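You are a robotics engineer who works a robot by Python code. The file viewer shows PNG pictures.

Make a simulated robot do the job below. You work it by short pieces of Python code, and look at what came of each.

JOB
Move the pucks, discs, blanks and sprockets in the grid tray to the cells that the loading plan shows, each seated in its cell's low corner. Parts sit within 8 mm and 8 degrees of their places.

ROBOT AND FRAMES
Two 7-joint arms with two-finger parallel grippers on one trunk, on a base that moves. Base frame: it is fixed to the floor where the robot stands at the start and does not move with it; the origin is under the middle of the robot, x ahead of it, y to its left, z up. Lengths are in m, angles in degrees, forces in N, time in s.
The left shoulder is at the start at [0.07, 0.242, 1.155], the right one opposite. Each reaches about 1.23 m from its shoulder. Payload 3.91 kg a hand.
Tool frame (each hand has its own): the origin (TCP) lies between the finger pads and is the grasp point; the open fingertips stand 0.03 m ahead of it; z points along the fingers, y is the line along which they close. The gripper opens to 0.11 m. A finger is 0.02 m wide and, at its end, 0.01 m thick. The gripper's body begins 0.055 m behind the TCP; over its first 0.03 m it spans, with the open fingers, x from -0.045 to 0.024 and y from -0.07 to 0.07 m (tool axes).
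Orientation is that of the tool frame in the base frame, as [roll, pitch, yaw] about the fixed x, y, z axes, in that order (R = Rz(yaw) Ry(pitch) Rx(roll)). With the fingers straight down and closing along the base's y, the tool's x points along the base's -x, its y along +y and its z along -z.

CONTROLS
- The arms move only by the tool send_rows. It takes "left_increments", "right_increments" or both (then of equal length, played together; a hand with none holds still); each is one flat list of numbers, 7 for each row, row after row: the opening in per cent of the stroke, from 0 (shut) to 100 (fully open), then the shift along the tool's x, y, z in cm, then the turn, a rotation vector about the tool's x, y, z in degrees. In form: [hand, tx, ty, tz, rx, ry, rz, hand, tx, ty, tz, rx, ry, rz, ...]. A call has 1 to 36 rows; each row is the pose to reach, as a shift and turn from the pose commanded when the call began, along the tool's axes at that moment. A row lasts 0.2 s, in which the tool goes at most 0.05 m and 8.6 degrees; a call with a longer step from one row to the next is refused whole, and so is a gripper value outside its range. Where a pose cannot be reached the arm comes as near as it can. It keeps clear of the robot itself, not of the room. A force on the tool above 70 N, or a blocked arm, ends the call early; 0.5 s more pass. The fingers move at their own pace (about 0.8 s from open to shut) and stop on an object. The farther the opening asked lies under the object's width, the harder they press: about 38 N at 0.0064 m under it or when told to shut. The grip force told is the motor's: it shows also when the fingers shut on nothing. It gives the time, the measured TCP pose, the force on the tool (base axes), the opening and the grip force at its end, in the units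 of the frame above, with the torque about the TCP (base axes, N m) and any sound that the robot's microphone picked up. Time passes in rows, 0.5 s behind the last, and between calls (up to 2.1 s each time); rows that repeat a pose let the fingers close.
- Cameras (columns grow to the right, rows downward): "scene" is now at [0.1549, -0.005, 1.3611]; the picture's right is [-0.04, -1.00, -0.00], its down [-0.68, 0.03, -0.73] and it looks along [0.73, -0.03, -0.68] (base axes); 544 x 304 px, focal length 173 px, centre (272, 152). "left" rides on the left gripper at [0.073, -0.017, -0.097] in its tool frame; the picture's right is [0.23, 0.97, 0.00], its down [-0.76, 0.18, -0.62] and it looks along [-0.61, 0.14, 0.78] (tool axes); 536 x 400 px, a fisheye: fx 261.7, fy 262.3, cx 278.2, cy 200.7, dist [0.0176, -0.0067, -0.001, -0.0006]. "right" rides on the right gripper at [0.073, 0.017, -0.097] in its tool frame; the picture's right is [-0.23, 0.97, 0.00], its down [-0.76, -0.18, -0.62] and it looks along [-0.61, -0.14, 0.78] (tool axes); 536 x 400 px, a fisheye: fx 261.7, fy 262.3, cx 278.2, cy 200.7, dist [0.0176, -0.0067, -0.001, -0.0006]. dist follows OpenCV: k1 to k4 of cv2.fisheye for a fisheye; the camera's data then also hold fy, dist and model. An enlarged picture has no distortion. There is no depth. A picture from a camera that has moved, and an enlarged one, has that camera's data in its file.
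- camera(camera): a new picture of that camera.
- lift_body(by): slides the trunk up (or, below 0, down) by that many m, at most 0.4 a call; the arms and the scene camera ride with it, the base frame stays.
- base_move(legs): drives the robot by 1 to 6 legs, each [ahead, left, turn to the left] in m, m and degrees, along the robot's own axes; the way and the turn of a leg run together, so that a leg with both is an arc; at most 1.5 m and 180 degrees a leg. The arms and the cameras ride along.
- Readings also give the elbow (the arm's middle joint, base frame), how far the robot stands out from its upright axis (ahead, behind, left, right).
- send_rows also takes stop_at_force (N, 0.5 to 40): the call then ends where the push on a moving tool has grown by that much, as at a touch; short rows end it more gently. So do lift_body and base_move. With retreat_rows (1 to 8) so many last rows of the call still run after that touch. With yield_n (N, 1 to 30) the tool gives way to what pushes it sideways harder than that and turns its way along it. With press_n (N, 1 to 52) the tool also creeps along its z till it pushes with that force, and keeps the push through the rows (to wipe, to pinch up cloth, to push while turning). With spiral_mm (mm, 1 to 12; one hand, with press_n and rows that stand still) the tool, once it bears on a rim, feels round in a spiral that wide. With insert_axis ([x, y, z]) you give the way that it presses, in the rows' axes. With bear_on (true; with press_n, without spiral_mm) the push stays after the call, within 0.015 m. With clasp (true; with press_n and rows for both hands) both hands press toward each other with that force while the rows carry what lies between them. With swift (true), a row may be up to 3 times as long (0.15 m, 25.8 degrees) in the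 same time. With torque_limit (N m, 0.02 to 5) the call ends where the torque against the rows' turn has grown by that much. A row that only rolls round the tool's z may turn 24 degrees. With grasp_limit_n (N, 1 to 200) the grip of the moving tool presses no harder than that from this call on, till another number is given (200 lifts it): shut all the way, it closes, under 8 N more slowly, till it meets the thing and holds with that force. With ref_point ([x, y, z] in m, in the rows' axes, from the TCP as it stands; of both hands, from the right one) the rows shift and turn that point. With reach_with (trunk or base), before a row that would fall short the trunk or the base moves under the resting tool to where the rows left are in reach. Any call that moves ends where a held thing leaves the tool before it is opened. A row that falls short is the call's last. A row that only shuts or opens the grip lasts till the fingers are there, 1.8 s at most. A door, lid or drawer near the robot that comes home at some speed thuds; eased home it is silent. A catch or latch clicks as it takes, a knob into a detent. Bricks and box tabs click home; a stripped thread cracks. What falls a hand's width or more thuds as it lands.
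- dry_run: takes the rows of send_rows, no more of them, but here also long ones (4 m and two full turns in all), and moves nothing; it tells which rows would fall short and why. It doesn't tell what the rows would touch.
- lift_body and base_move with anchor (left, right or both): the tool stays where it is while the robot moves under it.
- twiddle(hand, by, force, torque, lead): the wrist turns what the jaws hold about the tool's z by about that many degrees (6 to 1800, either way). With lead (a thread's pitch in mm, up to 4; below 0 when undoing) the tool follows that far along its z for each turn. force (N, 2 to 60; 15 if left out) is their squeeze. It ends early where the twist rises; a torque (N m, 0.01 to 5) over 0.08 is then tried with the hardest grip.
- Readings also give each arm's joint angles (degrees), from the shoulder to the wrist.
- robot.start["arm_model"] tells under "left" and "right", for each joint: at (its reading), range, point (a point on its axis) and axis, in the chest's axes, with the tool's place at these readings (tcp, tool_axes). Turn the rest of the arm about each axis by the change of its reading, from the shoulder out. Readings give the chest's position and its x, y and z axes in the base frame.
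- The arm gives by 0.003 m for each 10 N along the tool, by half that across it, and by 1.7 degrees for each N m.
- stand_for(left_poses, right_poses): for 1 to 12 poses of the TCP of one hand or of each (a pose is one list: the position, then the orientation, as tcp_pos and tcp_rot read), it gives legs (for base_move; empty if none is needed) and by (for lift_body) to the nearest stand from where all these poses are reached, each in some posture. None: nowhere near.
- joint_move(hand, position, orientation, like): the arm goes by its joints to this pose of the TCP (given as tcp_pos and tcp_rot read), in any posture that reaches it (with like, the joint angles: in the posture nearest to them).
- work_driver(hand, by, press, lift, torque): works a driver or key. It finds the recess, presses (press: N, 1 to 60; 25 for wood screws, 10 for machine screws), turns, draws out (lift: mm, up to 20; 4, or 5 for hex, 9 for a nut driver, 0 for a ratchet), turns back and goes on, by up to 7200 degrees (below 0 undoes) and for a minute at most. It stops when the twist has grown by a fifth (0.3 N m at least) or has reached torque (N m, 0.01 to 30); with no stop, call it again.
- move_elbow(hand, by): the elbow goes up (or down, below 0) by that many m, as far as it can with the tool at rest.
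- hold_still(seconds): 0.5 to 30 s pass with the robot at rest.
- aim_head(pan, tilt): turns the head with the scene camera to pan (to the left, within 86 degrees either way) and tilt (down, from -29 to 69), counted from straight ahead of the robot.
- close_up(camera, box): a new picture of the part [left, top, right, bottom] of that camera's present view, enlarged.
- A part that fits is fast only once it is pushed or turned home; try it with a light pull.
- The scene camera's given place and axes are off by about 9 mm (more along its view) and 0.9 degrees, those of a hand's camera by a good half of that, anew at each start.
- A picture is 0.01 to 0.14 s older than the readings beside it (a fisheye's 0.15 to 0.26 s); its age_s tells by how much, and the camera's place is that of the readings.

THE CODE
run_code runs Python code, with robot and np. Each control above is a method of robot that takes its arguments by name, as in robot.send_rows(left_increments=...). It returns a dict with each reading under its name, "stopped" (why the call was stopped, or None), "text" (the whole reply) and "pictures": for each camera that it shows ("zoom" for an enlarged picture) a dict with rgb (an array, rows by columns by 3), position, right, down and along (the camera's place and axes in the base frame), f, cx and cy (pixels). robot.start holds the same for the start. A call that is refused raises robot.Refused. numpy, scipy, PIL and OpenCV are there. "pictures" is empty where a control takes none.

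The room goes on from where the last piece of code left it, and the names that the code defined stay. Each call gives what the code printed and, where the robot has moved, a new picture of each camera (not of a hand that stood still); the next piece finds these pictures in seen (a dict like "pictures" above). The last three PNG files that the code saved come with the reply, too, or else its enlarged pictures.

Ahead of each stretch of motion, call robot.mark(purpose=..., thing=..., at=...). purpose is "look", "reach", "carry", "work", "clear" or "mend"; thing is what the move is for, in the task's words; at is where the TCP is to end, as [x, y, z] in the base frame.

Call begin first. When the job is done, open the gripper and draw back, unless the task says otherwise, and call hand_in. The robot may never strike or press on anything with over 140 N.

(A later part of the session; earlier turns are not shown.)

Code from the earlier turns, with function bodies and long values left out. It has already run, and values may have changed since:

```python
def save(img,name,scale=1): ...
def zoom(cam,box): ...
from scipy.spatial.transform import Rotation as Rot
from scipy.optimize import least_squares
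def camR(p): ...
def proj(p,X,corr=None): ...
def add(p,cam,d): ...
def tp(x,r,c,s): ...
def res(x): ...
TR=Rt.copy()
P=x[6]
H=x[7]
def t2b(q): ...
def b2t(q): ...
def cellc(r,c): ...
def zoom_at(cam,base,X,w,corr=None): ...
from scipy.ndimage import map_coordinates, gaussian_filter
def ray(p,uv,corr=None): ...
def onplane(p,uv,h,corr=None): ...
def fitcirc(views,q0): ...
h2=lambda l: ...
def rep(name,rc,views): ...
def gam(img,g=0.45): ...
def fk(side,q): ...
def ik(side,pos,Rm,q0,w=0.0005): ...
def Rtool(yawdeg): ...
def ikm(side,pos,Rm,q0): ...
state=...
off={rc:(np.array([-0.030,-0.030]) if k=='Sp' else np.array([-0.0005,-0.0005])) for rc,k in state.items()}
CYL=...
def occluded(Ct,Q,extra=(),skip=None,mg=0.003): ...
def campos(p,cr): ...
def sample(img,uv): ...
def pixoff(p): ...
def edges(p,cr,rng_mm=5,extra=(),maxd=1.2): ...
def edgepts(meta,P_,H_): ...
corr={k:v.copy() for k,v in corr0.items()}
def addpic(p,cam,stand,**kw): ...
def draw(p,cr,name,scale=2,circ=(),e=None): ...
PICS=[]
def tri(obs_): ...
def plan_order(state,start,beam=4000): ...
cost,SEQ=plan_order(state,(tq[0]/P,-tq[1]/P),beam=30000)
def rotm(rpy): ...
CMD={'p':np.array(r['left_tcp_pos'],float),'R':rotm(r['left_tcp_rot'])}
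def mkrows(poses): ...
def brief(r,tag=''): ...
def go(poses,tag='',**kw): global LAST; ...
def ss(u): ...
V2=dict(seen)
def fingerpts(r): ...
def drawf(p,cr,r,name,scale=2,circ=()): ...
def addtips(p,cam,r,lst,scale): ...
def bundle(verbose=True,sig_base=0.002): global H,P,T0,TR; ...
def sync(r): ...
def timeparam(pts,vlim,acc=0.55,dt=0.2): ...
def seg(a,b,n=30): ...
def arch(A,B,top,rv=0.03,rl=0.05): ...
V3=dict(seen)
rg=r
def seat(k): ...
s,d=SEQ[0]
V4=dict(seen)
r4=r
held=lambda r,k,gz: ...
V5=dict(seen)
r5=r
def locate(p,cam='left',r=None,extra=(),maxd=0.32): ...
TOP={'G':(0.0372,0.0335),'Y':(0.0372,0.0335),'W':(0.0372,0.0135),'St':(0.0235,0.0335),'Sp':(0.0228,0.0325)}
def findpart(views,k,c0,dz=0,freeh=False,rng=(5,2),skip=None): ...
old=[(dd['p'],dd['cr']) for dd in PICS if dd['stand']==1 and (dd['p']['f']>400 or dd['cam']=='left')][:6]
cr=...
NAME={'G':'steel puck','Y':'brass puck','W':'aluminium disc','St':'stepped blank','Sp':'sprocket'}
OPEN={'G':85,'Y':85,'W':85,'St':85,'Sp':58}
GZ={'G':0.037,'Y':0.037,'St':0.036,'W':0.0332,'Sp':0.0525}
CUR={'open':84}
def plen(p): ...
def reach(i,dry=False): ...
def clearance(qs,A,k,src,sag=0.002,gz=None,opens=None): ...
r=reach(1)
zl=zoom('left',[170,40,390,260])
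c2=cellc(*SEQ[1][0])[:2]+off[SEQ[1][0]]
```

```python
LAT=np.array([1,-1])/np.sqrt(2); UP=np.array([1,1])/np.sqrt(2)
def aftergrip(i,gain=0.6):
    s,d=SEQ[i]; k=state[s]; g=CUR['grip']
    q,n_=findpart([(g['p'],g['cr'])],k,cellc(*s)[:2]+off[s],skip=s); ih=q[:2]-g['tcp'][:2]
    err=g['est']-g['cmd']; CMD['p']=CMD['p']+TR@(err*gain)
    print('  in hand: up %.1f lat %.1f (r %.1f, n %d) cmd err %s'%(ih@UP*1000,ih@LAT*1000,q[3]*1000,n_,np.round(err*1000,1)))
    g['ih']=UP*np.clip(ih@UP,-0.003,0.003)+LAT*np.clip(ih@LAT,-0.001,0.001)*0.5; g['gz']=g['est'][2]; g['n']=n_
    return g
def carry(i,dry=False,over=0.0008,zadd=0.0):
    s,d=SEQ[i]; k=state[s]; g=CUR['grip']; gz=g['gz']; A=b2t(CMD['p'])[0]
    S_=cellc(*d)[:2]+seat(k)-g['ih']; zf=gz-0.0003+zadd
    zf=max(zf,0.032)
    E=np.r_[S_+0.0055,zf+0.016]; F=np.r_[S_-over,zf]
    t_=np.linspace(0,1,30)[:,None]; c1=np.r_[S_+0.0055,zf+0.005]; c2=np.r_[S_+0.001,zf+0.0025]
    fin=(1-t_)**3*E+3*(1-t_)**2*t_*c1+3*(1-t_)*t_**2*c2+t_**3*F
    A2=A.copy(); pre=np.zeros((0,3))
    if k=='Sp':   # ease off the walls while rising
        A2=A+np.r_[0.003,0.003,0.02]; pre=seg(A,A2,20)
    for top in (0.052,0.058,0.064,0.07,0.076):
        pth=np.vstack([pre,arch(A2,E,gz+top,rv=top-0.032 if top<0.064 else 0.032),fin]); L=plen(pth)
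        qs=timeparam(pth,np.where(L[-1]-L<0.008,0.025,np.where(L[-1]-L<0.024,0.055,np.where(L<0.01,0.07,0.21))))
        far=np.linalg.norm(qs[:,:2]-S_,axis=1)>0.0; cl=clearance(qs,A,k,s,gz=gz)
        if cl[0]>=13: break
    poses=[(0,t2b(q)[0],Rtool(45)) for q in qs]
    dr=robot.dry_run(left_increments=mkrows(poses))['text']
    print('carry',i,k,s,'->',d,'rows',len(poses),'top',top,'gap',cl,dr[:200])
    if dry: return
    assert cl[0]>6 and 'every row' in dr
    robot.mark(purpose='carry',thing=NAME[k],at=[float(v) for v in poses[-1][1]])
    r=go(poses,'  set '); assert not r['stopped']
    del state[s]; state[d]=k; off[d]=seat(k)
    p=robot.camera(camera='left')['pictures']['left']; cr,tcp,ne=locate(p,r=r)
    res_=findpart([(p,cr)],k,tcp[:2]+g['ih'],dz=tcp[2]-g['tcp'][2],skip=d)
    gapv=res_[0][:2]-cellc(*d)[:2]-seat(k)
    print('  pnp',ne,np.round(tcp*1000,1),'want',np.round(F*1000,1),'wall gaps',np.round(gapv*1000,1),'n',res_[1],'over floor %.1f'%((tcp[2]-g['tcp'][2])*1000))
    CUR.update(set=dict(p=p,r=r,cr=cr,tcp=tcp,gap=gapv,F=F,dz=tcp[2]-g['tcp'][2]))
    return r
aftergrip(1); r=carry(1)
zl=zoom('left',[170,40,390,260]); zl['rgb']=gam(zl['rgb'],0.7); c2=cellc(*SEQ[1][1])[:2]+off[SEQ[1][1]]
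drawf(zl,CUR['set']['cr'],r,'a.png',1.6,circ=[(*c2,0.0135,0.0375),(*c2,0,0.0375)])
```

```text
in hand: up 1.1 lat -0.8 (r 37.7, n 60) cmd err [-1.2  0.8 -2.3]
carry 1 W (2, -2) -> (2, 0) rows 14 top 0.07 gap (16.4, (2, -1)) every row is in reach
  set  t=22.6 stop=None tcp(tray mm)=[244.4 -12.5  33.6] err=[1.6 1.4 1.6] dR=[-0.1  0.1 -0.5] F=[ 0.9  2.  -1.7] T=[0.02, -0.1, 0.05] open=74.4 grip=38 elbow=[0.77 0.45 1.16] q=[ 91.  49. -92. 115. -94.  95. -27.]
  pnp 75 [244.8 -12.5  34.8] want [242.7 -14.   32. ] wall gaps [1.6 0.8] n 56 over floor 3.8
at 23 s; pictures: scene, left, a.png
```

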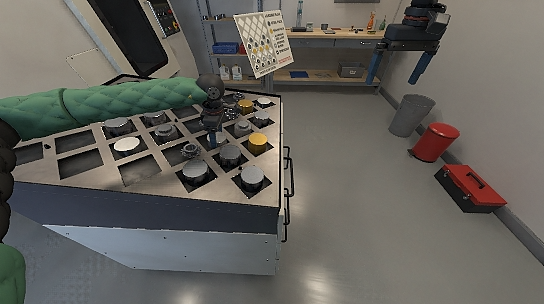

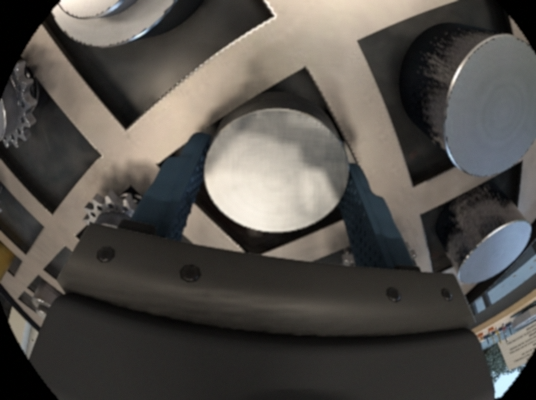

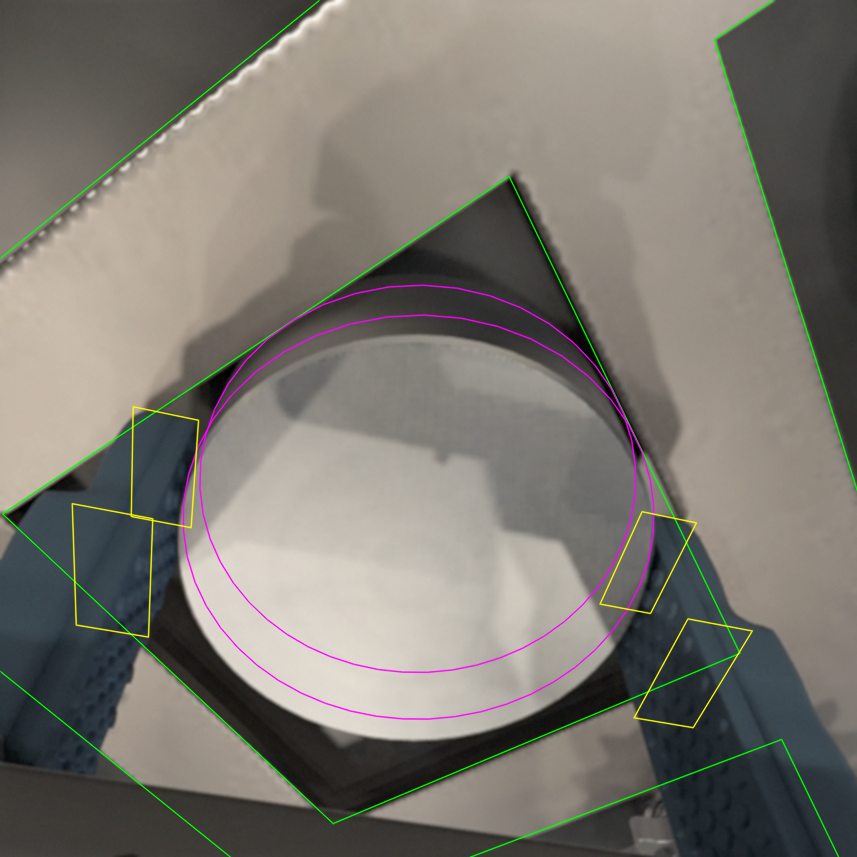

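```python
def release(i):
    s,d=SEQ[i]; k=state[d]; g=CUR['grip']; st=CUR['set']; A=b2t(CMD['p'])[0]
    rd=b2t(st['r']['left_tcp_pos'])[0]; Fz=(np.array(st['r']['left_wrist_force'])@TR)[2]
    dz=0.5*(st['dz']+rd[2]-b2t(g['r']['left_tcp_pos'])[0][2]); poses=[]; q=A.copy()
    gp=st['gap']-0.0011; mv=np.where(gp>0.0009,gp,0)
    if (dz>0.001 and Fz<-0.8) or mv.any():
        q=A-np.r_[mv,dz if (dz>0.001 and Fz<-0.8) else 0]; poses.append((0,t2b(q)[0],Rtool(45))); poses.append((0,t2b(q)[0],Rtool(45))) if False else None
    elif Fz>2: q=A+[0,0,min(Fz*0.0003,0.003)]
    poses.append((OPEN[k],t2b(q)[0],Rtool(45)))
    if len(poses)==1 and np.abs(q-A).max()>0: poses.append(poses[-1])
    robot.mark(purpose='clear',thing=NAME[k],at=[float(v) for v in poses[-1][1]])
    print('release',np.round((q-A)*1000,1)); r=go(poses,'  open'); assert not r['stopped']; CUR['open']=OPEN[k]
    p=robot.camera(camera='left')['pictures']['left']; cr,tcp,ne=locate(p,r=r)
    res_=findpart([(p,cr)],k,cellc(*d)[:2]+seat(k)+0.0008,skip=d); gapv=res_[0][:2]-cellc(*d)[:2]-seat(k)
    print('  pnp',ne,np.round(tcp*1000,1),'wall gaps',np.round(gapv*1000,1),'n',res_[1]); CUR['rel']=dict(p=p,r=r,cr=cr,tcp=tcp,gap=gapv); LOG[i]=dict(CUR)
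    return r
LOG={}
r=release(1)
zl=zoom('left',[170,40,390,260]); zl['rgb']=gam(zl['rgb'],0.7); c2=cellc(*SEQ[1][1])[:2]+off[SEQ[1][1]]
drawf(zl,CUR['rel']['cr'],r,'a.png',1.6,circ=[(*c2,0.0135,0.0375)])
assert np.abs(CUR['rel']['gap']).max()<0.003
CMD['p']=CMD['p']+TR@np.array([0.0007,0,0.0010])
r=reach(2); aftergrip(2,gain=0.2)
```

```text
release [ 0.   0.  -3.2]
  open t=23.3 stop=None tcp(tray mm)=[242.2 -13.5  34.4] err=[-0.5  0.4  5.6] dR=[ 0.  -0.  -0.5] F=[2.7 1.9 9.5] T=[0.3, 0.28, -0.1] open=93.1 grip=0 elbow=[0.77 0.45 1.16] q=[ 91.  49. -92. 115. -94.  95. -27.]
  pnp 70 [242.3 -13.9  34.2] wall gaps [0.1 0.7] n 59
reach 2 G (1, -1) rows 11 gap (4.4, (1, -1)) every row is in reach
  grip t=26.6 stop=None tcp(tray mm)=[127.2 127.9  36. ] err=[-0.4  0.4 -1. ] dR=[-0.1 -0.  -0.5] F=[-0.9  2.3  1.8] T=[0.0, 0.28, -0.02] open=75.1 grip=38 elbow=[0.75 0.55 1.16] q=[ 91.  60. -91. 138. -92.  96. -15.]
  pnp 49 [128.4 128.   35.9] want [127.6 127.6  37. ]
  in hand: up -1.5 lat 0.5 (r 37.2, n 53) cmd err [ 0.2  0.4 -1.1]
at 27 s; pictures: scene, left, a.png
```

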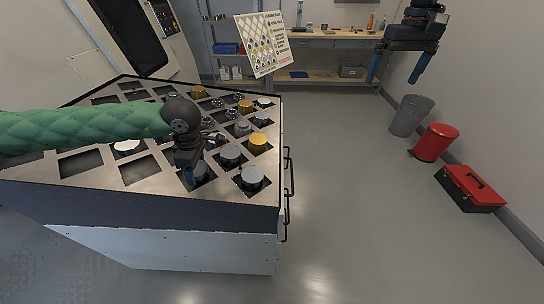

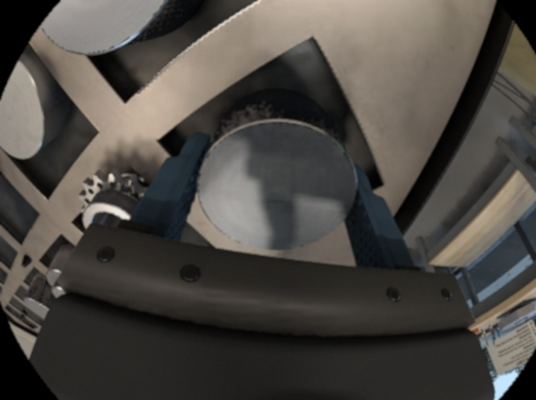

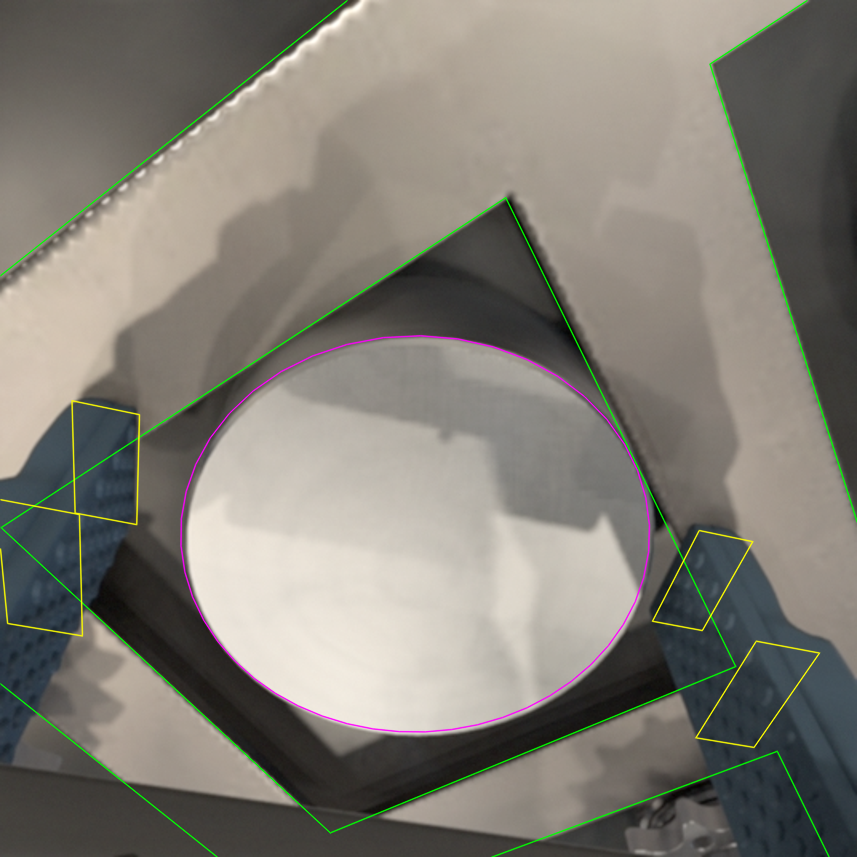

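```python
GZ={'G':0.041,'Y':0.041,'St':0.040,'W':0.0375,'Sp':0.0562}
WT={'G':17,'Y':18.5,'St':13.6,'W':3.5,'Sp':3.0}; ZMIN=0.0356
def release(i):
    s,d=SEQ[i]; k=state[d]; g=CUR['grip']; st=CUR['set']; A=b2t(CMD['p'])[0]
    rd=b2t(st['r']['left_tcp_pos'])[0]; Fz=(np.array(st['r']['left_wrist_force'])@TR)[2]; zm=(rd[2]+st['tcp'][2])/2
    dz=zm-g['gz']; poses=[]; q=A.copy()
    gp=st['gap']-0.0011; mv=np.where(gp>0.001,gp,0)
    low=min(dz,zm-ZMIN) if Fz<-0.6*WT[k] else 0; low=low if low>0.0012 else 0
    if low or mv.any(): q=A-np.r_[mv,low]; poses.append((0,t2b(q)[0],Rtool(45)))
    elif Fz>2: q=A+[0,0,min(Fz*0.0003,0.003)]; poses.append((0,t2b(q)[0],Rtool(45)))
    poses.append((OPEN[k],t2b(q)[0],Rtool(45)))
    robot.mark(purpose='clear',thing=NAME[k],at=[float(v) for v in poses[-1][1]])
    print('release',np.round((q-A)*1000,1)); r=go(poses,'  open'); assert not r['stopped']; CUR['open']=OPEN[k]
    p=robot.camera(camera='left')['pictures']['left']; cr,tcp,ne=locate(p,r=r)
    res_=findpart([(p,cr)],k,cellc(*d)[:2]+seat(k)+0.0008,skip=d); gapv=res_[0][:2]-cellc(*d)[:2]-seat(k)
    print('  pnp',ne,np.round(tcp*1000,1),'wall gaps',np.round(gapv*1000,1),'n',res_[1]); CUR['rel']=dict(p=p,r=r,cr=cr,tcp=tcp,gap=gapv); LOG[i]=dict(CUR)
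    return r
def shot(i,which,name):
    s,d=SEQ[i]; rc=s if which=='grip' else d; k=state[rc]
    zl=zoom('left',[170,40,390,260]); zl['rgb']=gam(zl['rgb'],0.7); c2=cellc(*rc)[:2]+off[rc]
    drawf(zl,CUR[which]['cr'],CUR[which]['r'],name,1.3,circ=[(*c2,TOP[k][1],TOP[k][0])])
r=carry(2); shot(2,'set','a.png')
```

```text
carry 2 G (1, -1) -> (2, -2) rows 11 top 0.052 gap (18.1, (2, -1)) every row is in reach
  set  t=29.1 stop=None tcp(tray mm)=[244.5 246.4  36.6] err=[0.4 1.9 0.9] dR=[-0.2  0.1 -0.6] F=[  2.5   0.1 -14.7] T=[-0.04, -0.08, -0.04] open=75.1 grip=38 elbow=[0.67 0.71 1.16] q=[ 92.  79. -90. 135. -93.  97. -38.]
  pnp 52 [245.  244.7  37.5] want [244.1 244.5  35.6] wall gaps [-0.2  1.8] n 42 over floor 1.6
at 29 s; pictures: scene, left, a.png
```

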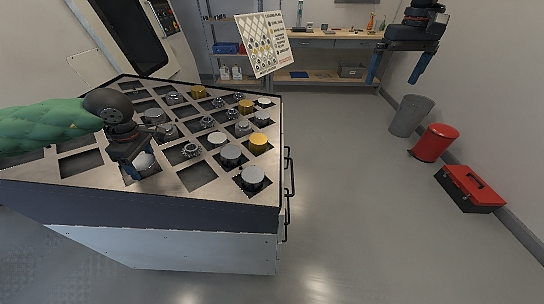

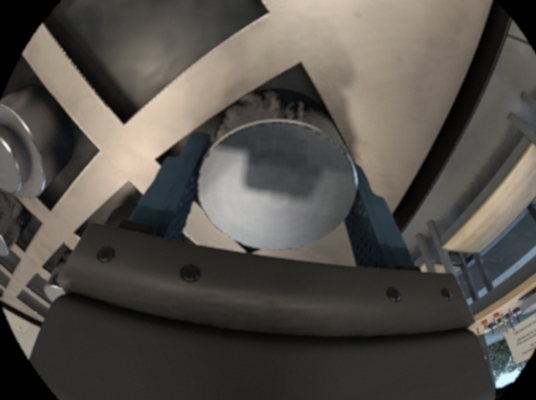

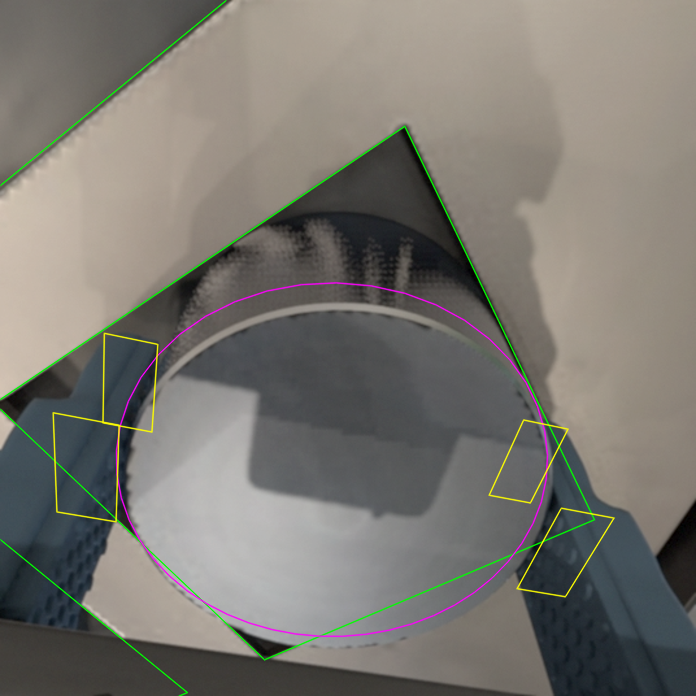

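```python
r=release(2); shot(2,'rel','a.png')
assert np.abs(CUR['rel']['gap']).max()<0.003
def cycle(i,pic=None):
    reach(i); g=aftergrip(i,gain=0.2); k=state[SEQ[i][0]]
    o=g['r']['left_opening']; assert abs(o-(0.0455 if k=='Sp' else 0.075))<0.003,o
    carry(i); assert abs(CUR['set']['r']['left_opening']-o)<0.0015 and np.abs(CUR['set']['gap']).max()<0.005 and CUR['set']['dz']<0.005
    release(i)
    if pic: shot(i,'rel',pic)
    assert np.abs(CUR['rel']['gap']).max()<0.0032
cycle(3,'b.png')
```

```text
release [0. 0. 0.]
  open t=30.2 stop=None tcp(tray mm)=[244.8 245.9  37. ] err=[0.7 1.4 1.3] dR=[-0.3  0.3 -0.5] F=[-0.4 -0.4 -0.2] T=[-0.01, 0.02, 0.03] open=93.8 grip=0 elbow=[0.66 0.71 1.16] q=[ 92.  79. -89. 135. -92.  97. -38.]
  pnp 50 [244.9 244.7  38.1] wall gaps [-0.3  1.1] n 44
reach 3 St (3, -1) rows 10 gap (5.2, (2, -2)) every row is in reach
  grip t=33.3 stop=None tcp(tray mm)=[381.8 127.2  41. ] err=[-2.  -0.4  1. ] dR=[0.  0.1 0. ] F=[-2.8 -0.9 -0.1] T=[-0.06, -0.3, 0.07] open=74.7 grip=38 elbow=[0.73 0.6  1.16] q=[ 91.  65. -89. 112. -94.  97. -47.]
  pnp 93 [381.2 125.6  41.1] want [383.7 127.6  40. ]
  in hand: up 4.6 lat 0.3 (r 24.8, n 30) cmd err [-2.2 -1.2  1.1]
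carry 3 St (3, -1) -> (1, -1) rows 14 top 0.07 gap (16.7, (2, -1)) every row is in reach
  set  t=36.6 stop=None tcp(tray mm)=[114.1 115.1  40.8] err=[1.2 1.9 0. ] dR=[-0.3  0.1 -0.1] F=[  1.6   3.8 -12.5] T=[0.09, 0.0, 0.05] open=74.7 grip=38 elbow=[0.76 0.53 1.16] q=[ 90.  58. -90. 138. -91.  97. -13.]
  pnp 46 [114.1 113.9  41.6] want [112.9 113.1  40.8] wall gaps [0.9 2. ] n 30 over floor 0.5
release [0. 0. 0.]
  open t=38.8 stop=None tcp(tray mm)=[114.4 115.5  40.4] err=[ 1.5  2.4 -0.3] dR=[-0.  -0.1 -0.2] F=[ 1.3  0.  -0.9] T=[-0.01, -0.02, 0.02] open=93.4 grip=0 elbow=[0.76 0.53 1.16] q=[ 90.  58. -90. 138. -92.  97. -13.]
  pnp 45 [114.  113.9  41.2] wall gaps [0.7 1.1] n 36
at 39 s; pictures: scene, left, a.png, b.png
```

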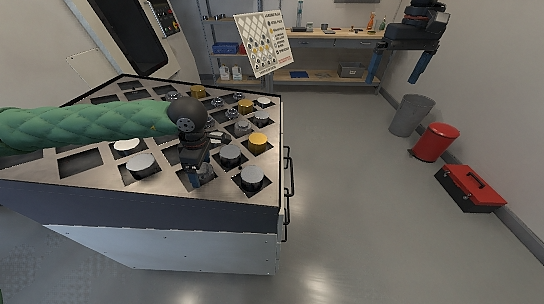

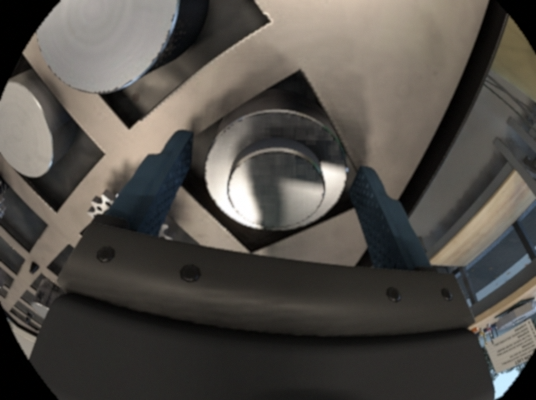

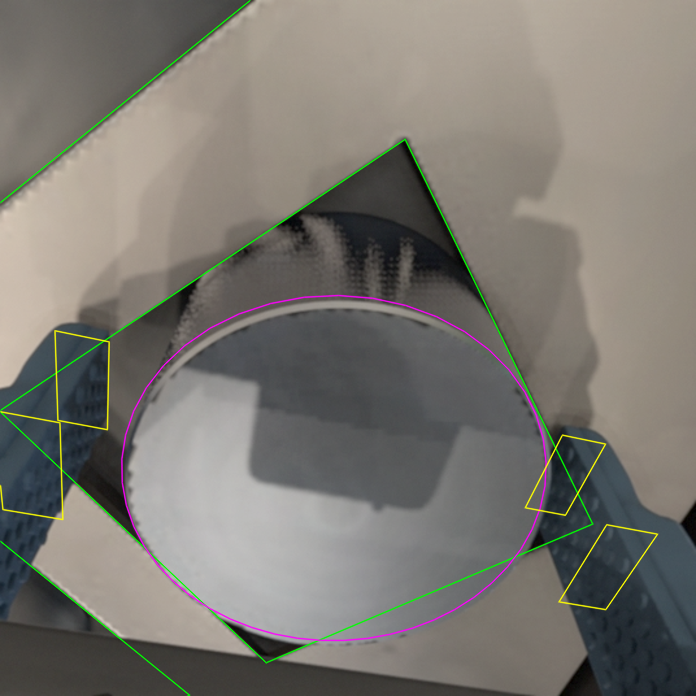

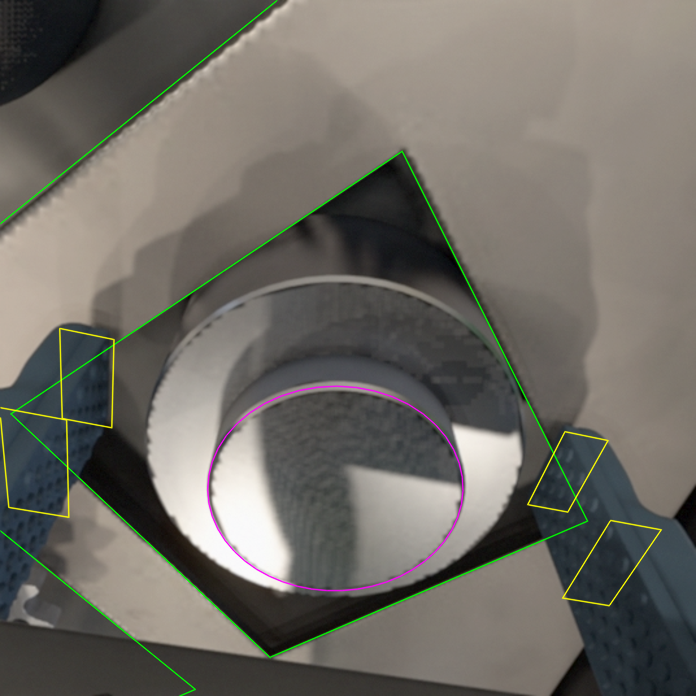

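```python
TOP['St']=(0.0372,0.0215)
cycle(4,'a.png')
zl=zoom('left',[0,0,536,300]); save(gam(zl['rgb'],0.7),'b.png',1.5)
```

```text
reach 4 G (0, 0) rows 10 gap (9.3, (1, -1)) every row is in reach
  grip t=42.0 stop=None tcp(tray mm)=[ 0.1 -0.4 41.9] err=[0.6 0.1 0.9] dR=[-0.  -0.1 -0.2] F=[-0.8 -1.2 -0.2] T=[-0.21, -0.41, -0.05] open=74.8 grip=38 elbow=[0.78 0.33 1.15] q=[ 90.  36. -92. 134. -92.  95.   4.]
  pnp 46 [ 2.  -0.6 41.2] want [-0.5 -0.5 41. ]
  in hand: up -1.2 lat -1.1 (r 37.5, n 53) cmd err [ 1.5 -0.   0.6]
carry 4 G (0, 0) -> (3, -1) rows 17 top 0.07 gap (14.6, (1, 0)) every row is in reach
  set  t=45.8 stop=None tcp(tray mm)=[372.5 118.5  40.3] err=[ 0.   2.9 -1. ] dR=[-0.  -0.1 -0.2] F=[  2.4  -1.1 -16.4] T=[-0.04, -0.11, -0.04] open=74.8 grip=38 elbow=[0.74 0.59 1.17] q=[ 93.  64. -90. 113. -94.  96. -45.]
  pnp 79 [370.8 116.4  41.4] want [372.5 115.7  41.3] wall gaps [-0.5  2.9] n 47 over floor 0.1
release [ 0.  -1.8  0. ]
  open t=47.0 stop=None tcp(tray mm)=[371.6 115.5  41.2] err=[-0.9  1.6 -0. ] dR=[-0.1 -0.2 -0.1] F=[-0.3 -0.1  0.6] T=[0.04, -0.01, -0.02] open=93.6 grip=0 elbow=[0.74 0.59 1.16] q=[ 92.  64. -90. 112. -94.  96. -45.]
  pnp 81 [371.  113.7  42.3] wall gaps [-0.8  0.6] n 50
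at 47 s; pictures: scene, left, a.png, b.png
```

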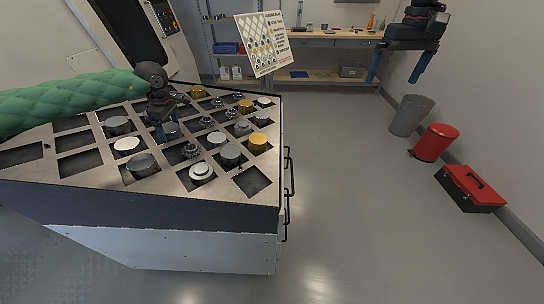

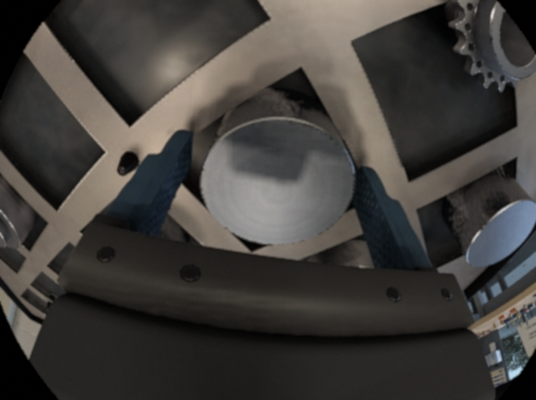

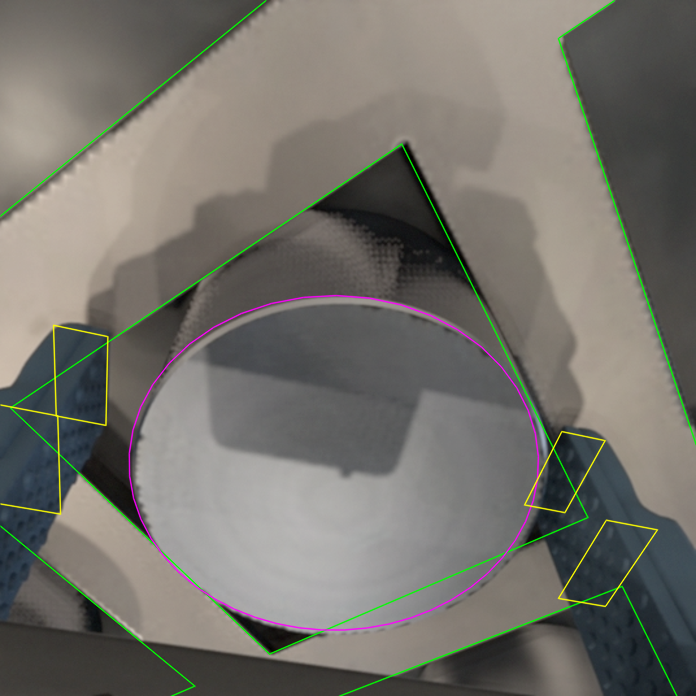

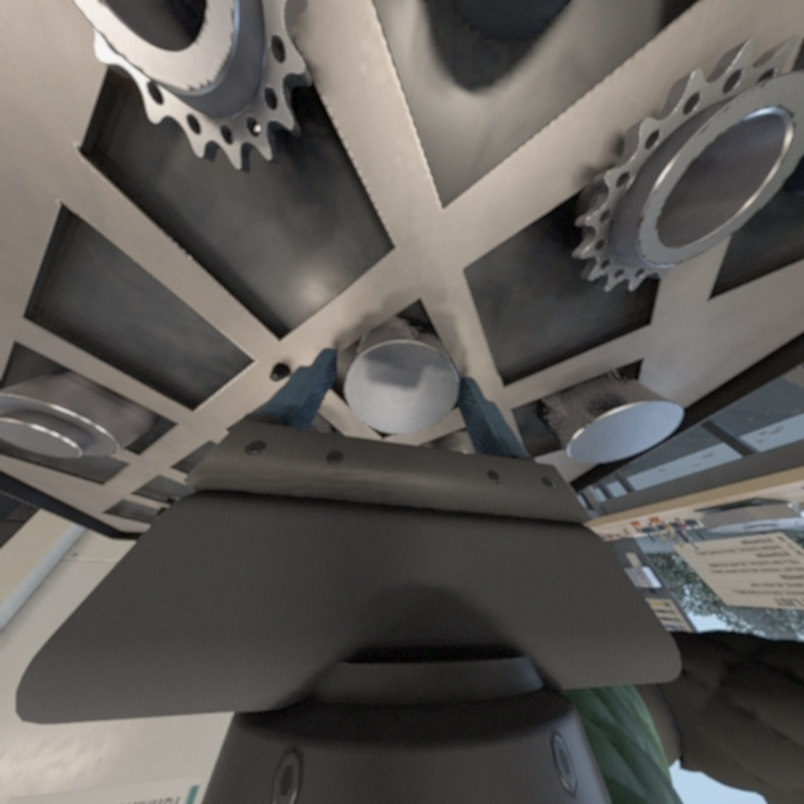

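```python
GZ['Sp']=0.0562
r=reach(5); g=aftergrip(5,gain=0.2); shot(5,'grip','a.png')
sc2=robot.camera(camera='scene')['pictures']['scene']
zs=zoom_at('scene',sc2,np.array(r['left_tcp_pos'])-[0,0,0.03],60,corr['scene']); save(gam(zs['rgb'],0.6),'b.png',2)
```

```text
reach 5 Sp (2, -1) rows 9 gap (5.2, (2, -1)) every row is in reach
  grip t=49.8 stop=None tcp(tray mm)=[226.1  99.   55.9] err=[-0.3  1.  -0.3] dR=[-0.1 -0.2 -0.1] F=[0.2 0.4 1.5] T=[-0.03, -0.02, 0.01] open=45.7 grip=38 elbow=[0.75 0.56 1.16] q=[ 91.  61. -88. 127. -92.  98. -28.]
  pnp 74 [226.2  96.5  57.4] want [226.4  98.   56.2]
  in hand: up 0.7 lat -1.3 (r 22.9, n 47) cmd err [-0.3 -0.2  0.4]
at 50 s; pictures: scene, left, a.png, b.png
```

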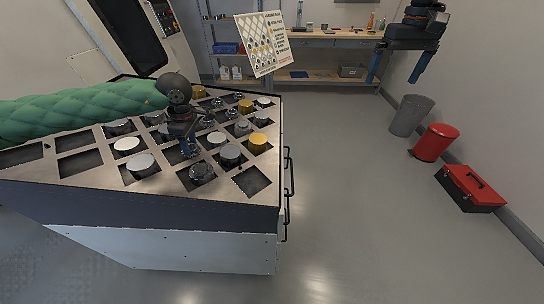

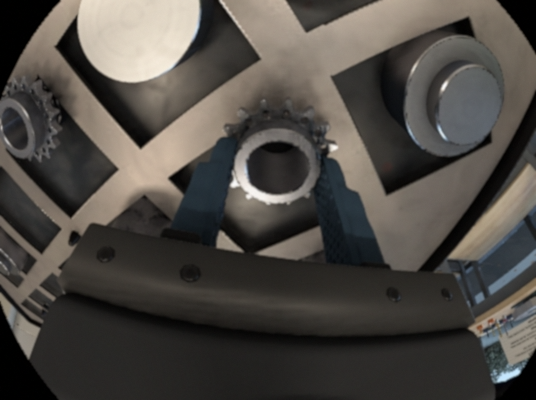

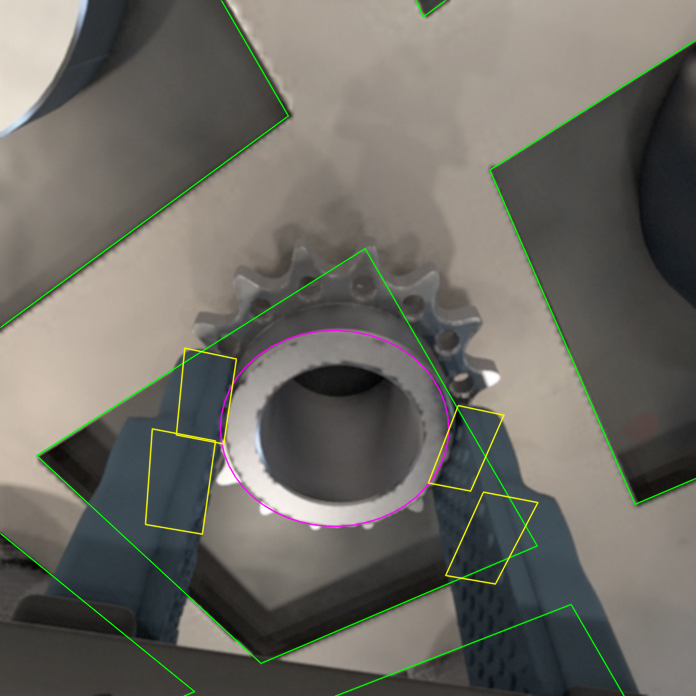

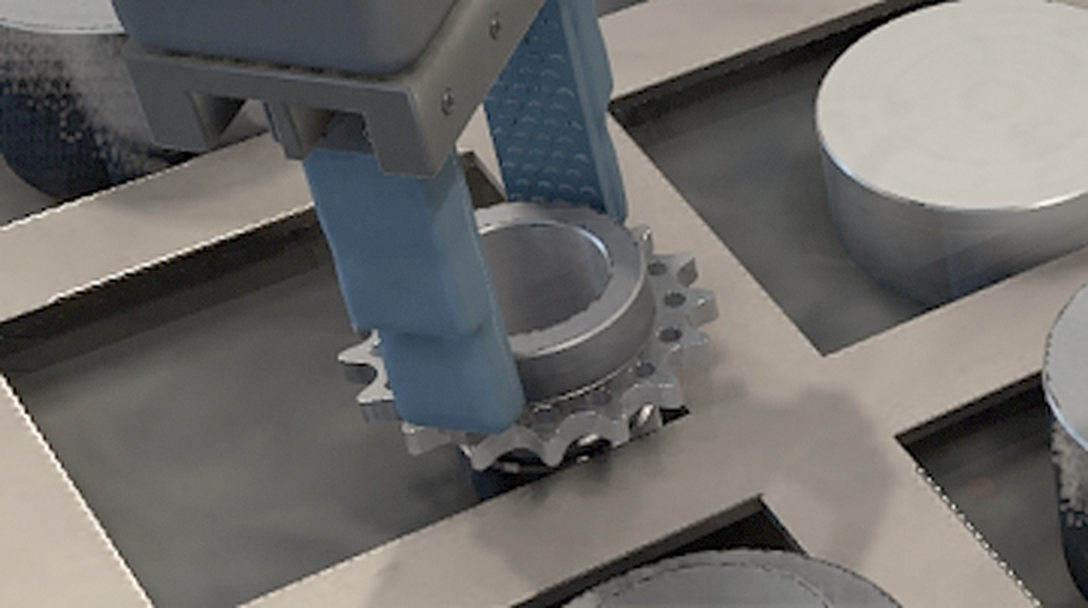

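```python
r=carry(5,over=np.array([0.0005,0.0008])); shot(5,'set','a.png')
sc2=robot.camera(camera='scene')['pictures']['scene']
zs=zoom_at('scene',sc2,np.array(r['left_tcp_pos'])-[0,0,0.03],70,corr['scene']); save(gam(zs['rgb'],0.6),'b.png',2)
```

```text
carry 5 Sp (2, -1) -> (0, 0) rows 15 top 0.07 gap (17.5, (1, 0)) every row is in reach
  set  t=53.1 stop=None tcp(tray mm)=[-27.8 -30.2  55. ] err=[ 3.   1.6 -1.3] dR=[-0.1 -0.2 -0.2] F=[ 0.3  4.5 -1.7] T=[0.21, -0.01, 0.01] open=45.7 grip=38 elbow=[0.77 0.28 1.16] q=[ 91.  31. -91. 132. -90.  96.   8.]
  pnp 38 [-27.4 -30.7  55.9] want [-30.7 -31.8  56.3] wall gaps [1.9 0.5] n 47 over floor -1.5
at 53 s; pictures: scene, left, a.png, b.png
```

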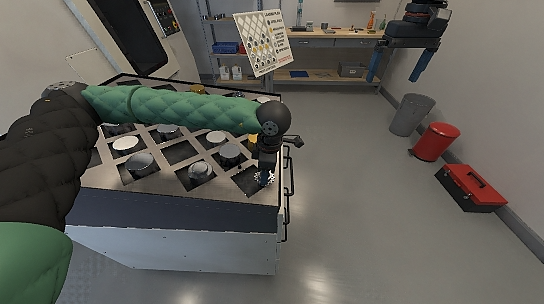

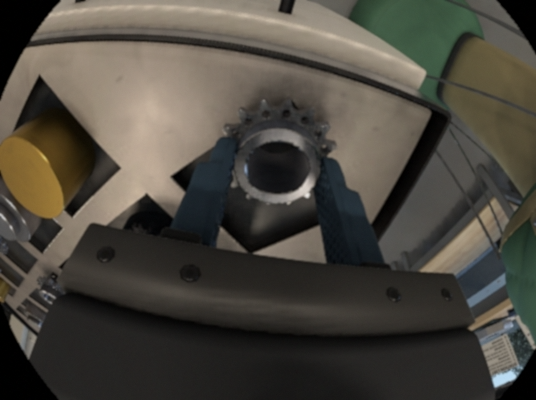

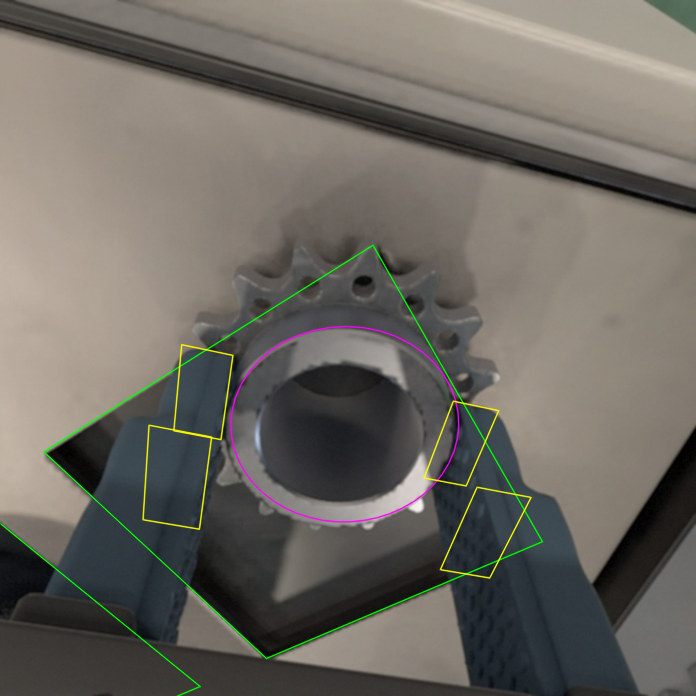

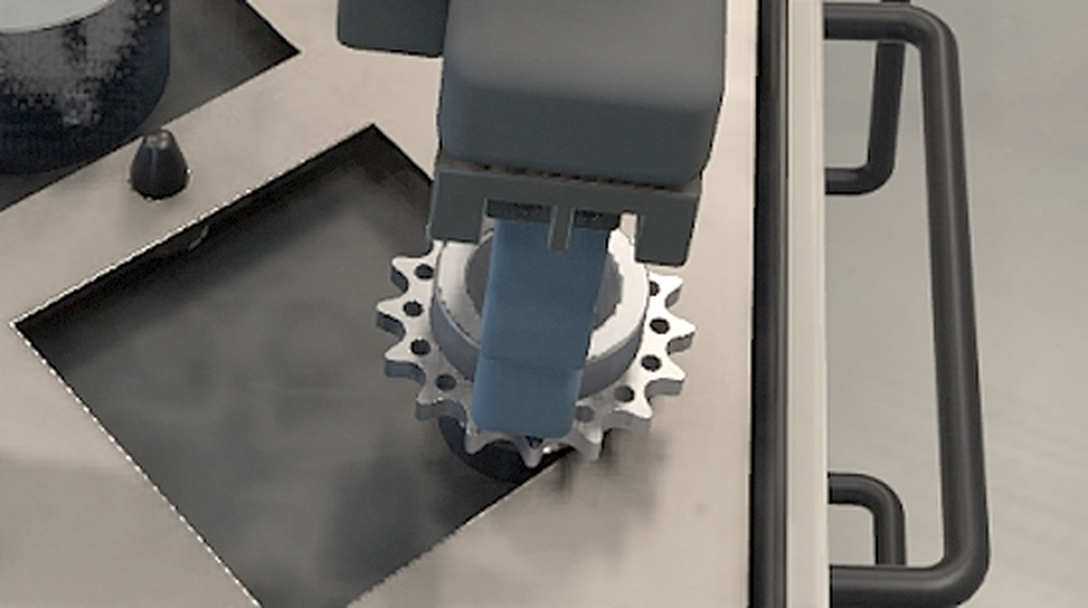

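```python
def release(i):
    s,d=SEQ[i]; k=state[d]; g=CUR['grip']; st=CUR['set']; A=b2t(CMD['p'])[0]
    rd=b2t(st['r']['left_tcp_pos'])[0]; Fv=np.array(st['r']['left_wrist_force'])@TR; Fz=Fv[2]; zm=(rd[2]+st['tcp'][2])/2
    dz=zm-g['gz']; poses=[]; q=A.copy()
    touch=Fv[:2]+0.087*WT[k]*min(1,max(0,-Fz/WT[k]))>2.5
    mv=np.where((st['gap']>0.0016)&~touch,st['gap']-0.0002,0)
    low=min(dz,zm-ZMIN) if Fz<-0.6*WT[k] else 0; low=low if low>0.0012 else 0
    if low or mv.any(): q=A-np.r_[mv,low]; poses.append((0,t2b(q)[0],Rtool(45)))
    elif Fz>2: q=A+[0,0,min(Fz*0.0003,0.003)]; poses.append((0,t2b(q)[0],Rtool(45)))
    poses.append((OPEN[k],t2b(q)[0],Rtool(45)))
    robot.mark(purpose='clear',thing=NAME[k],at=[float(v) for v in poses[-1][1]])
    print('release',np.round((q-A)*1000,1)); r=go(poses,'  open'); assert not r['stopped']; CUR['open']=OPEN[k]
    p=robot.camera(camera='left')['pictures']['left']; cr,tcp,ne=locate(p,r=r)
    res_=findpart([(p,cr)],k,cellc(*d)[:2]+seat(k)+0.0008,skip=d); gapv=res_[0][:2]-cellc(*d)[:2]-seat(k)
    print('  pnp',ne,np.round(tcp*1000,1),'wall gaps',np.round(gapv*1000,1),'n',res_[1]); CUR['rel']=dict(p=p,r=r,cr=cr,tcp=tcp,gap=gapv); LOG[i]=dict(CUR)
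    return r
def cycle(i,pic=None):
    reach(i); g=aftergrip(i,gain=0.2); k=state[SEQ[i][0]]
    o=g['r']['left_opening']; assert abs(o-(0.0457 if k=='Sp' else 0.075))<0.002,o
    carry(i,over=np.array([0.0015,0.0012]) if k=='Sp' else np.array([0.0015,0.002])); assert abs(CUR['set']['r']['left_opening']-o)<0.0015 and np.abs(CUR['set']['gap']).max()<0.005 and CUR['set']['dz']<0.005
    release(i)
    if pic: shot(i,'rel',pic)
    assert np.abs(CUR['rel']['gap']).max()<0.0032
release(5); shot(5,'rel','a.png'); assert np.abs(CUR['rel']['gap']).max()<0.003
cycle(6,'b.png')
```

```text
release [-1.7  0.   0. ]
  open t=54.0 stop=None tcp(tray mm)=[-31.9 -31.1  55. ] err=[ 0.6  0.6 -1.3] dR=[ 0.2 -0.  -0.3] F=[-0.1  0.8  0.8] T=[-0.05, -0.02, 0.03] open=63.7 grip=0 elbow=[0.77 0.28 1.15] q=[ 91.  31. -91. 132. -90.  96.   8.]
  pnp 33 [-31.5 -33.   54.9] wall gaps [0.1 0.2] n 43
reach 6 Y (1, 1) rows 10 gap (4.7, (1, 1)) every row is in reach
  grip t=57.1 stop=None tcp(tray mm)=[ 129.4 -126.2   41.4] err=[1.8 2.3 0.4] dR=[-0.  -0.1 -0.2] F=[ 1.5 -3.4  1. ] T=[0.16, 0.37, 0.1] open=74.8 grip=38 elbow=[0.77 0.3  1.15] q=[ 90.  33. -92. 112. -93.  95. -15.]
  pnp 51 [ 130.1 -127.5   41.4] want [ 127.6 -128.6   41. ]
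  in hand: up -1.8 lat -1.4 (r 37.5, n 58) cmd err [2.2 1.7 0.4]
carry 6 Y (1, 1) -> (2, -1) rows 14 top 0.07 gap (15.4, (1, 0)) every row is in reach
  set  t=60.2 stop=None tcp(tray mm)=[245.  118.3  39.7] err=[ 0.8  3.4 -1.4] dR=[-0.  -0.1 -0.4] F=[ -0.9   0.7 -17. ] T=[0.08, -0.02, -0.02] open=74.8 grip=38 elbow=[0.74 0.58 1.16] q=[ 91.  64. -89. 127. -93.  97. -30.]
  pnp 63 [245.7 118.4  41.6] want [244.2 114.9  41.1] wall gaps [0.  1.7] n 47 over floor 0.2
release [ 0.  -1.5  0. ]
  open t=61.3 stop=None tcp(tray mm)=[243.4 114.1  40.1] err=[-0.7  0.7 -1. ] dR=[-0.  -0.  -0.4] F=[ 0.3 -0.2 -0.6] T=[0.0, 0.0, -0.02] open=93.4 grip=0 elbow=[0.74 0.58 1.16] q=[ 91.  63. -89. 126. -93.  97. -30.]
  pnp 60 [242.7 112.4  40.9] wall gaps [-0.3  0.5] n 50
at 61 s; pictures: scene, left, a.png, b.png
```

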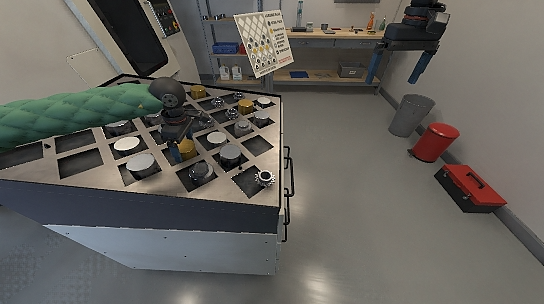

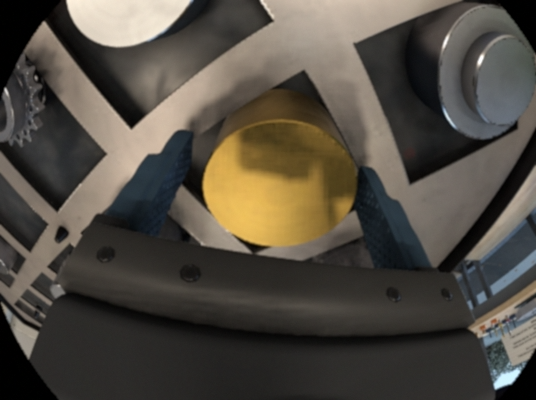

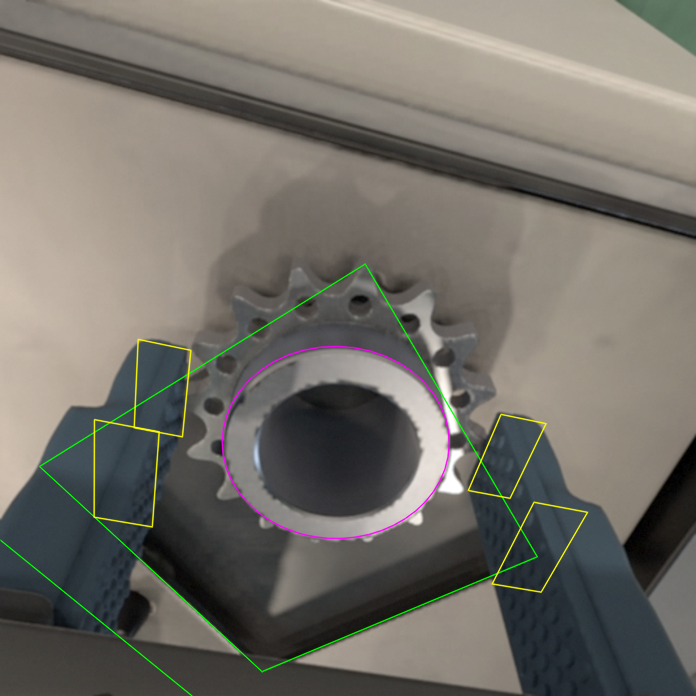

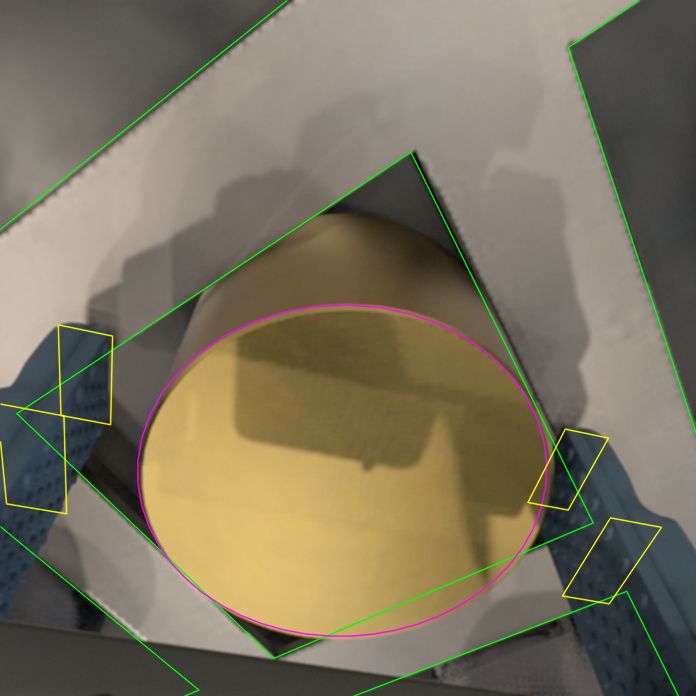

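```python
import inspect
def cycle(i,pic=None):
    reach(i); g=aftergrip(i,gain=0.2); k=state[SEQ[i][0]]
    o=g['r']['left_opening']; assert abs(o-(0.0457 if k=='Sp' else 0.075))<0.002,o
    carry(i,over=np.array([0.0018,0.0015]) if k=='Sp' else np.array([0.0015,0.0028])); assert abs(CUR['set']['r']['left_opening']-o)<0.0015 and np.abs(CUR['set']['gap']).max()<0.005 and CUR['set']['dz']<0.005
    CUR['set']['gap']=np.where(CUR['set']['gap']>0.0022,CUR['set']['gap']-0.0005,0)
    release(i)
    if pic: shot(i,'rel',pic)
    assert np.abs(CUR['rel']['gap']).max()<0.0032
cycle(7,'a.png'); cycle(8,'b.png')
```

```text
reach 7 Sp (3, 0) rows 10 gap (4.2, (2, -1)) every row is in reach
  grip t=64.4 stop=None tcp(tray mm)=[355.  -27.3  55.8] err=[ 0.4  2.8 -0.4] dR=[-0.1  0.1 -0.4] F=[-0.4 -0.1  0.1] T=[0.01, 0.05, -0.02] open=45.1 grip=38 elbow=[0.77 0.45 1.17] q=[ 92.  49. -90. 102. -93.  96. -40.]
  pnp 96 [353.7 -27.5  56. ] want [354.5 -30.1  56.2]
  in hand: up -1.5 lat 0.7 (r 22.9, n 51) cmd err [-0.2  2.7 -0.3]
carry 7 Sp (3, 0) -> (1, 1) rows 14 top 0.064 gap (14.2, (2, 1)) every row is in reach
  set  t=67.6 stop=None tcp(tray mm)=[  96.6 -156.8   55.9] err=[-0.4  1.6  0.3] dR=[-0.  -0.  -0.4] F=[-1.  -1.  -3.1] T=[-0.01, 0.01, 0.0] open=45.1 grip=38 elbow=[0.76 0.26 1.15] q=[ 90.  29. -91. 110. -92.  96. -12.]
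  pnp 40 [  97.1 -156.1   56.3] want [  97.  -158.4   55.6] wall gaps [-0.7  0.6] n 44 over floor 0.3
release [0. 0. 0.]
  open t=68.5 stop=None tcp(tray mm)=[  96.6 -157.1   56. ] err=[-0.4  1.2  0.4] dR=[-0.1 -0.  -0.4] F=[-0.   0.4 -0.5] T=[-0.03, 0.0, 0.03] open=64.0 grip=0 elbow=[0.77 0.26 1.16] q=[ 90.  28. -91. 110. -92.  96. -12.]
  pnp 42 [  96.  -156.6   56.2] wall gaps [-0.9  0.8] n 46
reach 8 G (1, 0) rows 9 gap (4.6, (1, 1)) every row is in reach
  grip t=71.5 stop=None tcp(tray mm)=[125.8  -1.   41.6] err=[-1.8 -0.5  0.6] dR=[ 0.1 -0.1 -0.2] F=[-0.5  1.1  0.4] T=[-0.07, -0.39, -0.12] open=74.7 grip=38 elbow=[0.78 0.42 1.15] q=[ 90.  46. -91. 126. -93.  96. -13.]
  pnp 75 [126.3  -1.1  41.7] want [127.6  -0.5  41. ]
  in hand: up 1.2 lat 0.4 (r 37.4, n 53) cmd err [-1.5 -0.5  0.6]
carry 8 G (1, 0) -> (4, 0) rows 16 top 0.052 gap (15.6, (2, 0)) every row is in reach
  set  t=75.2 stop=None tcp(tray mm)=[500.2 -13.1  40.9] err=[ 2.5  2.5 -0.4] dR=[ 0.2 -0.1 -0.2] F=[  2.1  -0.1 -16. ] T=[0.07, -0.03, -0.09] open=74.7 grip=38 elbow=[0.78 0.44 1.17] q=[ 92.  48. -90.  86. -95.  95. -57.]
  pnp 76 [499.3 -12.7  41.6] want [497.7 -15.6  41.3] wall gaps [-0.3  0.6] n 48 over floor -0.1
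release [0. 0. 0.]
  open t=77.0 stop=None tcp(tray mm)=[499.6 -13.3  42.1] err=[1.9 2.3 0.8] dR=[-0.  -0.  -0.2] F=[ 0.  -0.4  0.4] T=[0.0, 0.03, -0.05] open=93.8 grip=0 elbow=[0.77 0.45 1.17] q=[ 92.  48. -90.  85. -95.  95. -57.]
  pnp 75 [497.  -14.1  41.6] wall gaps [-0.5  0.4] n 48
at 77 s; pictures: scene, left, a.png, b.png
```

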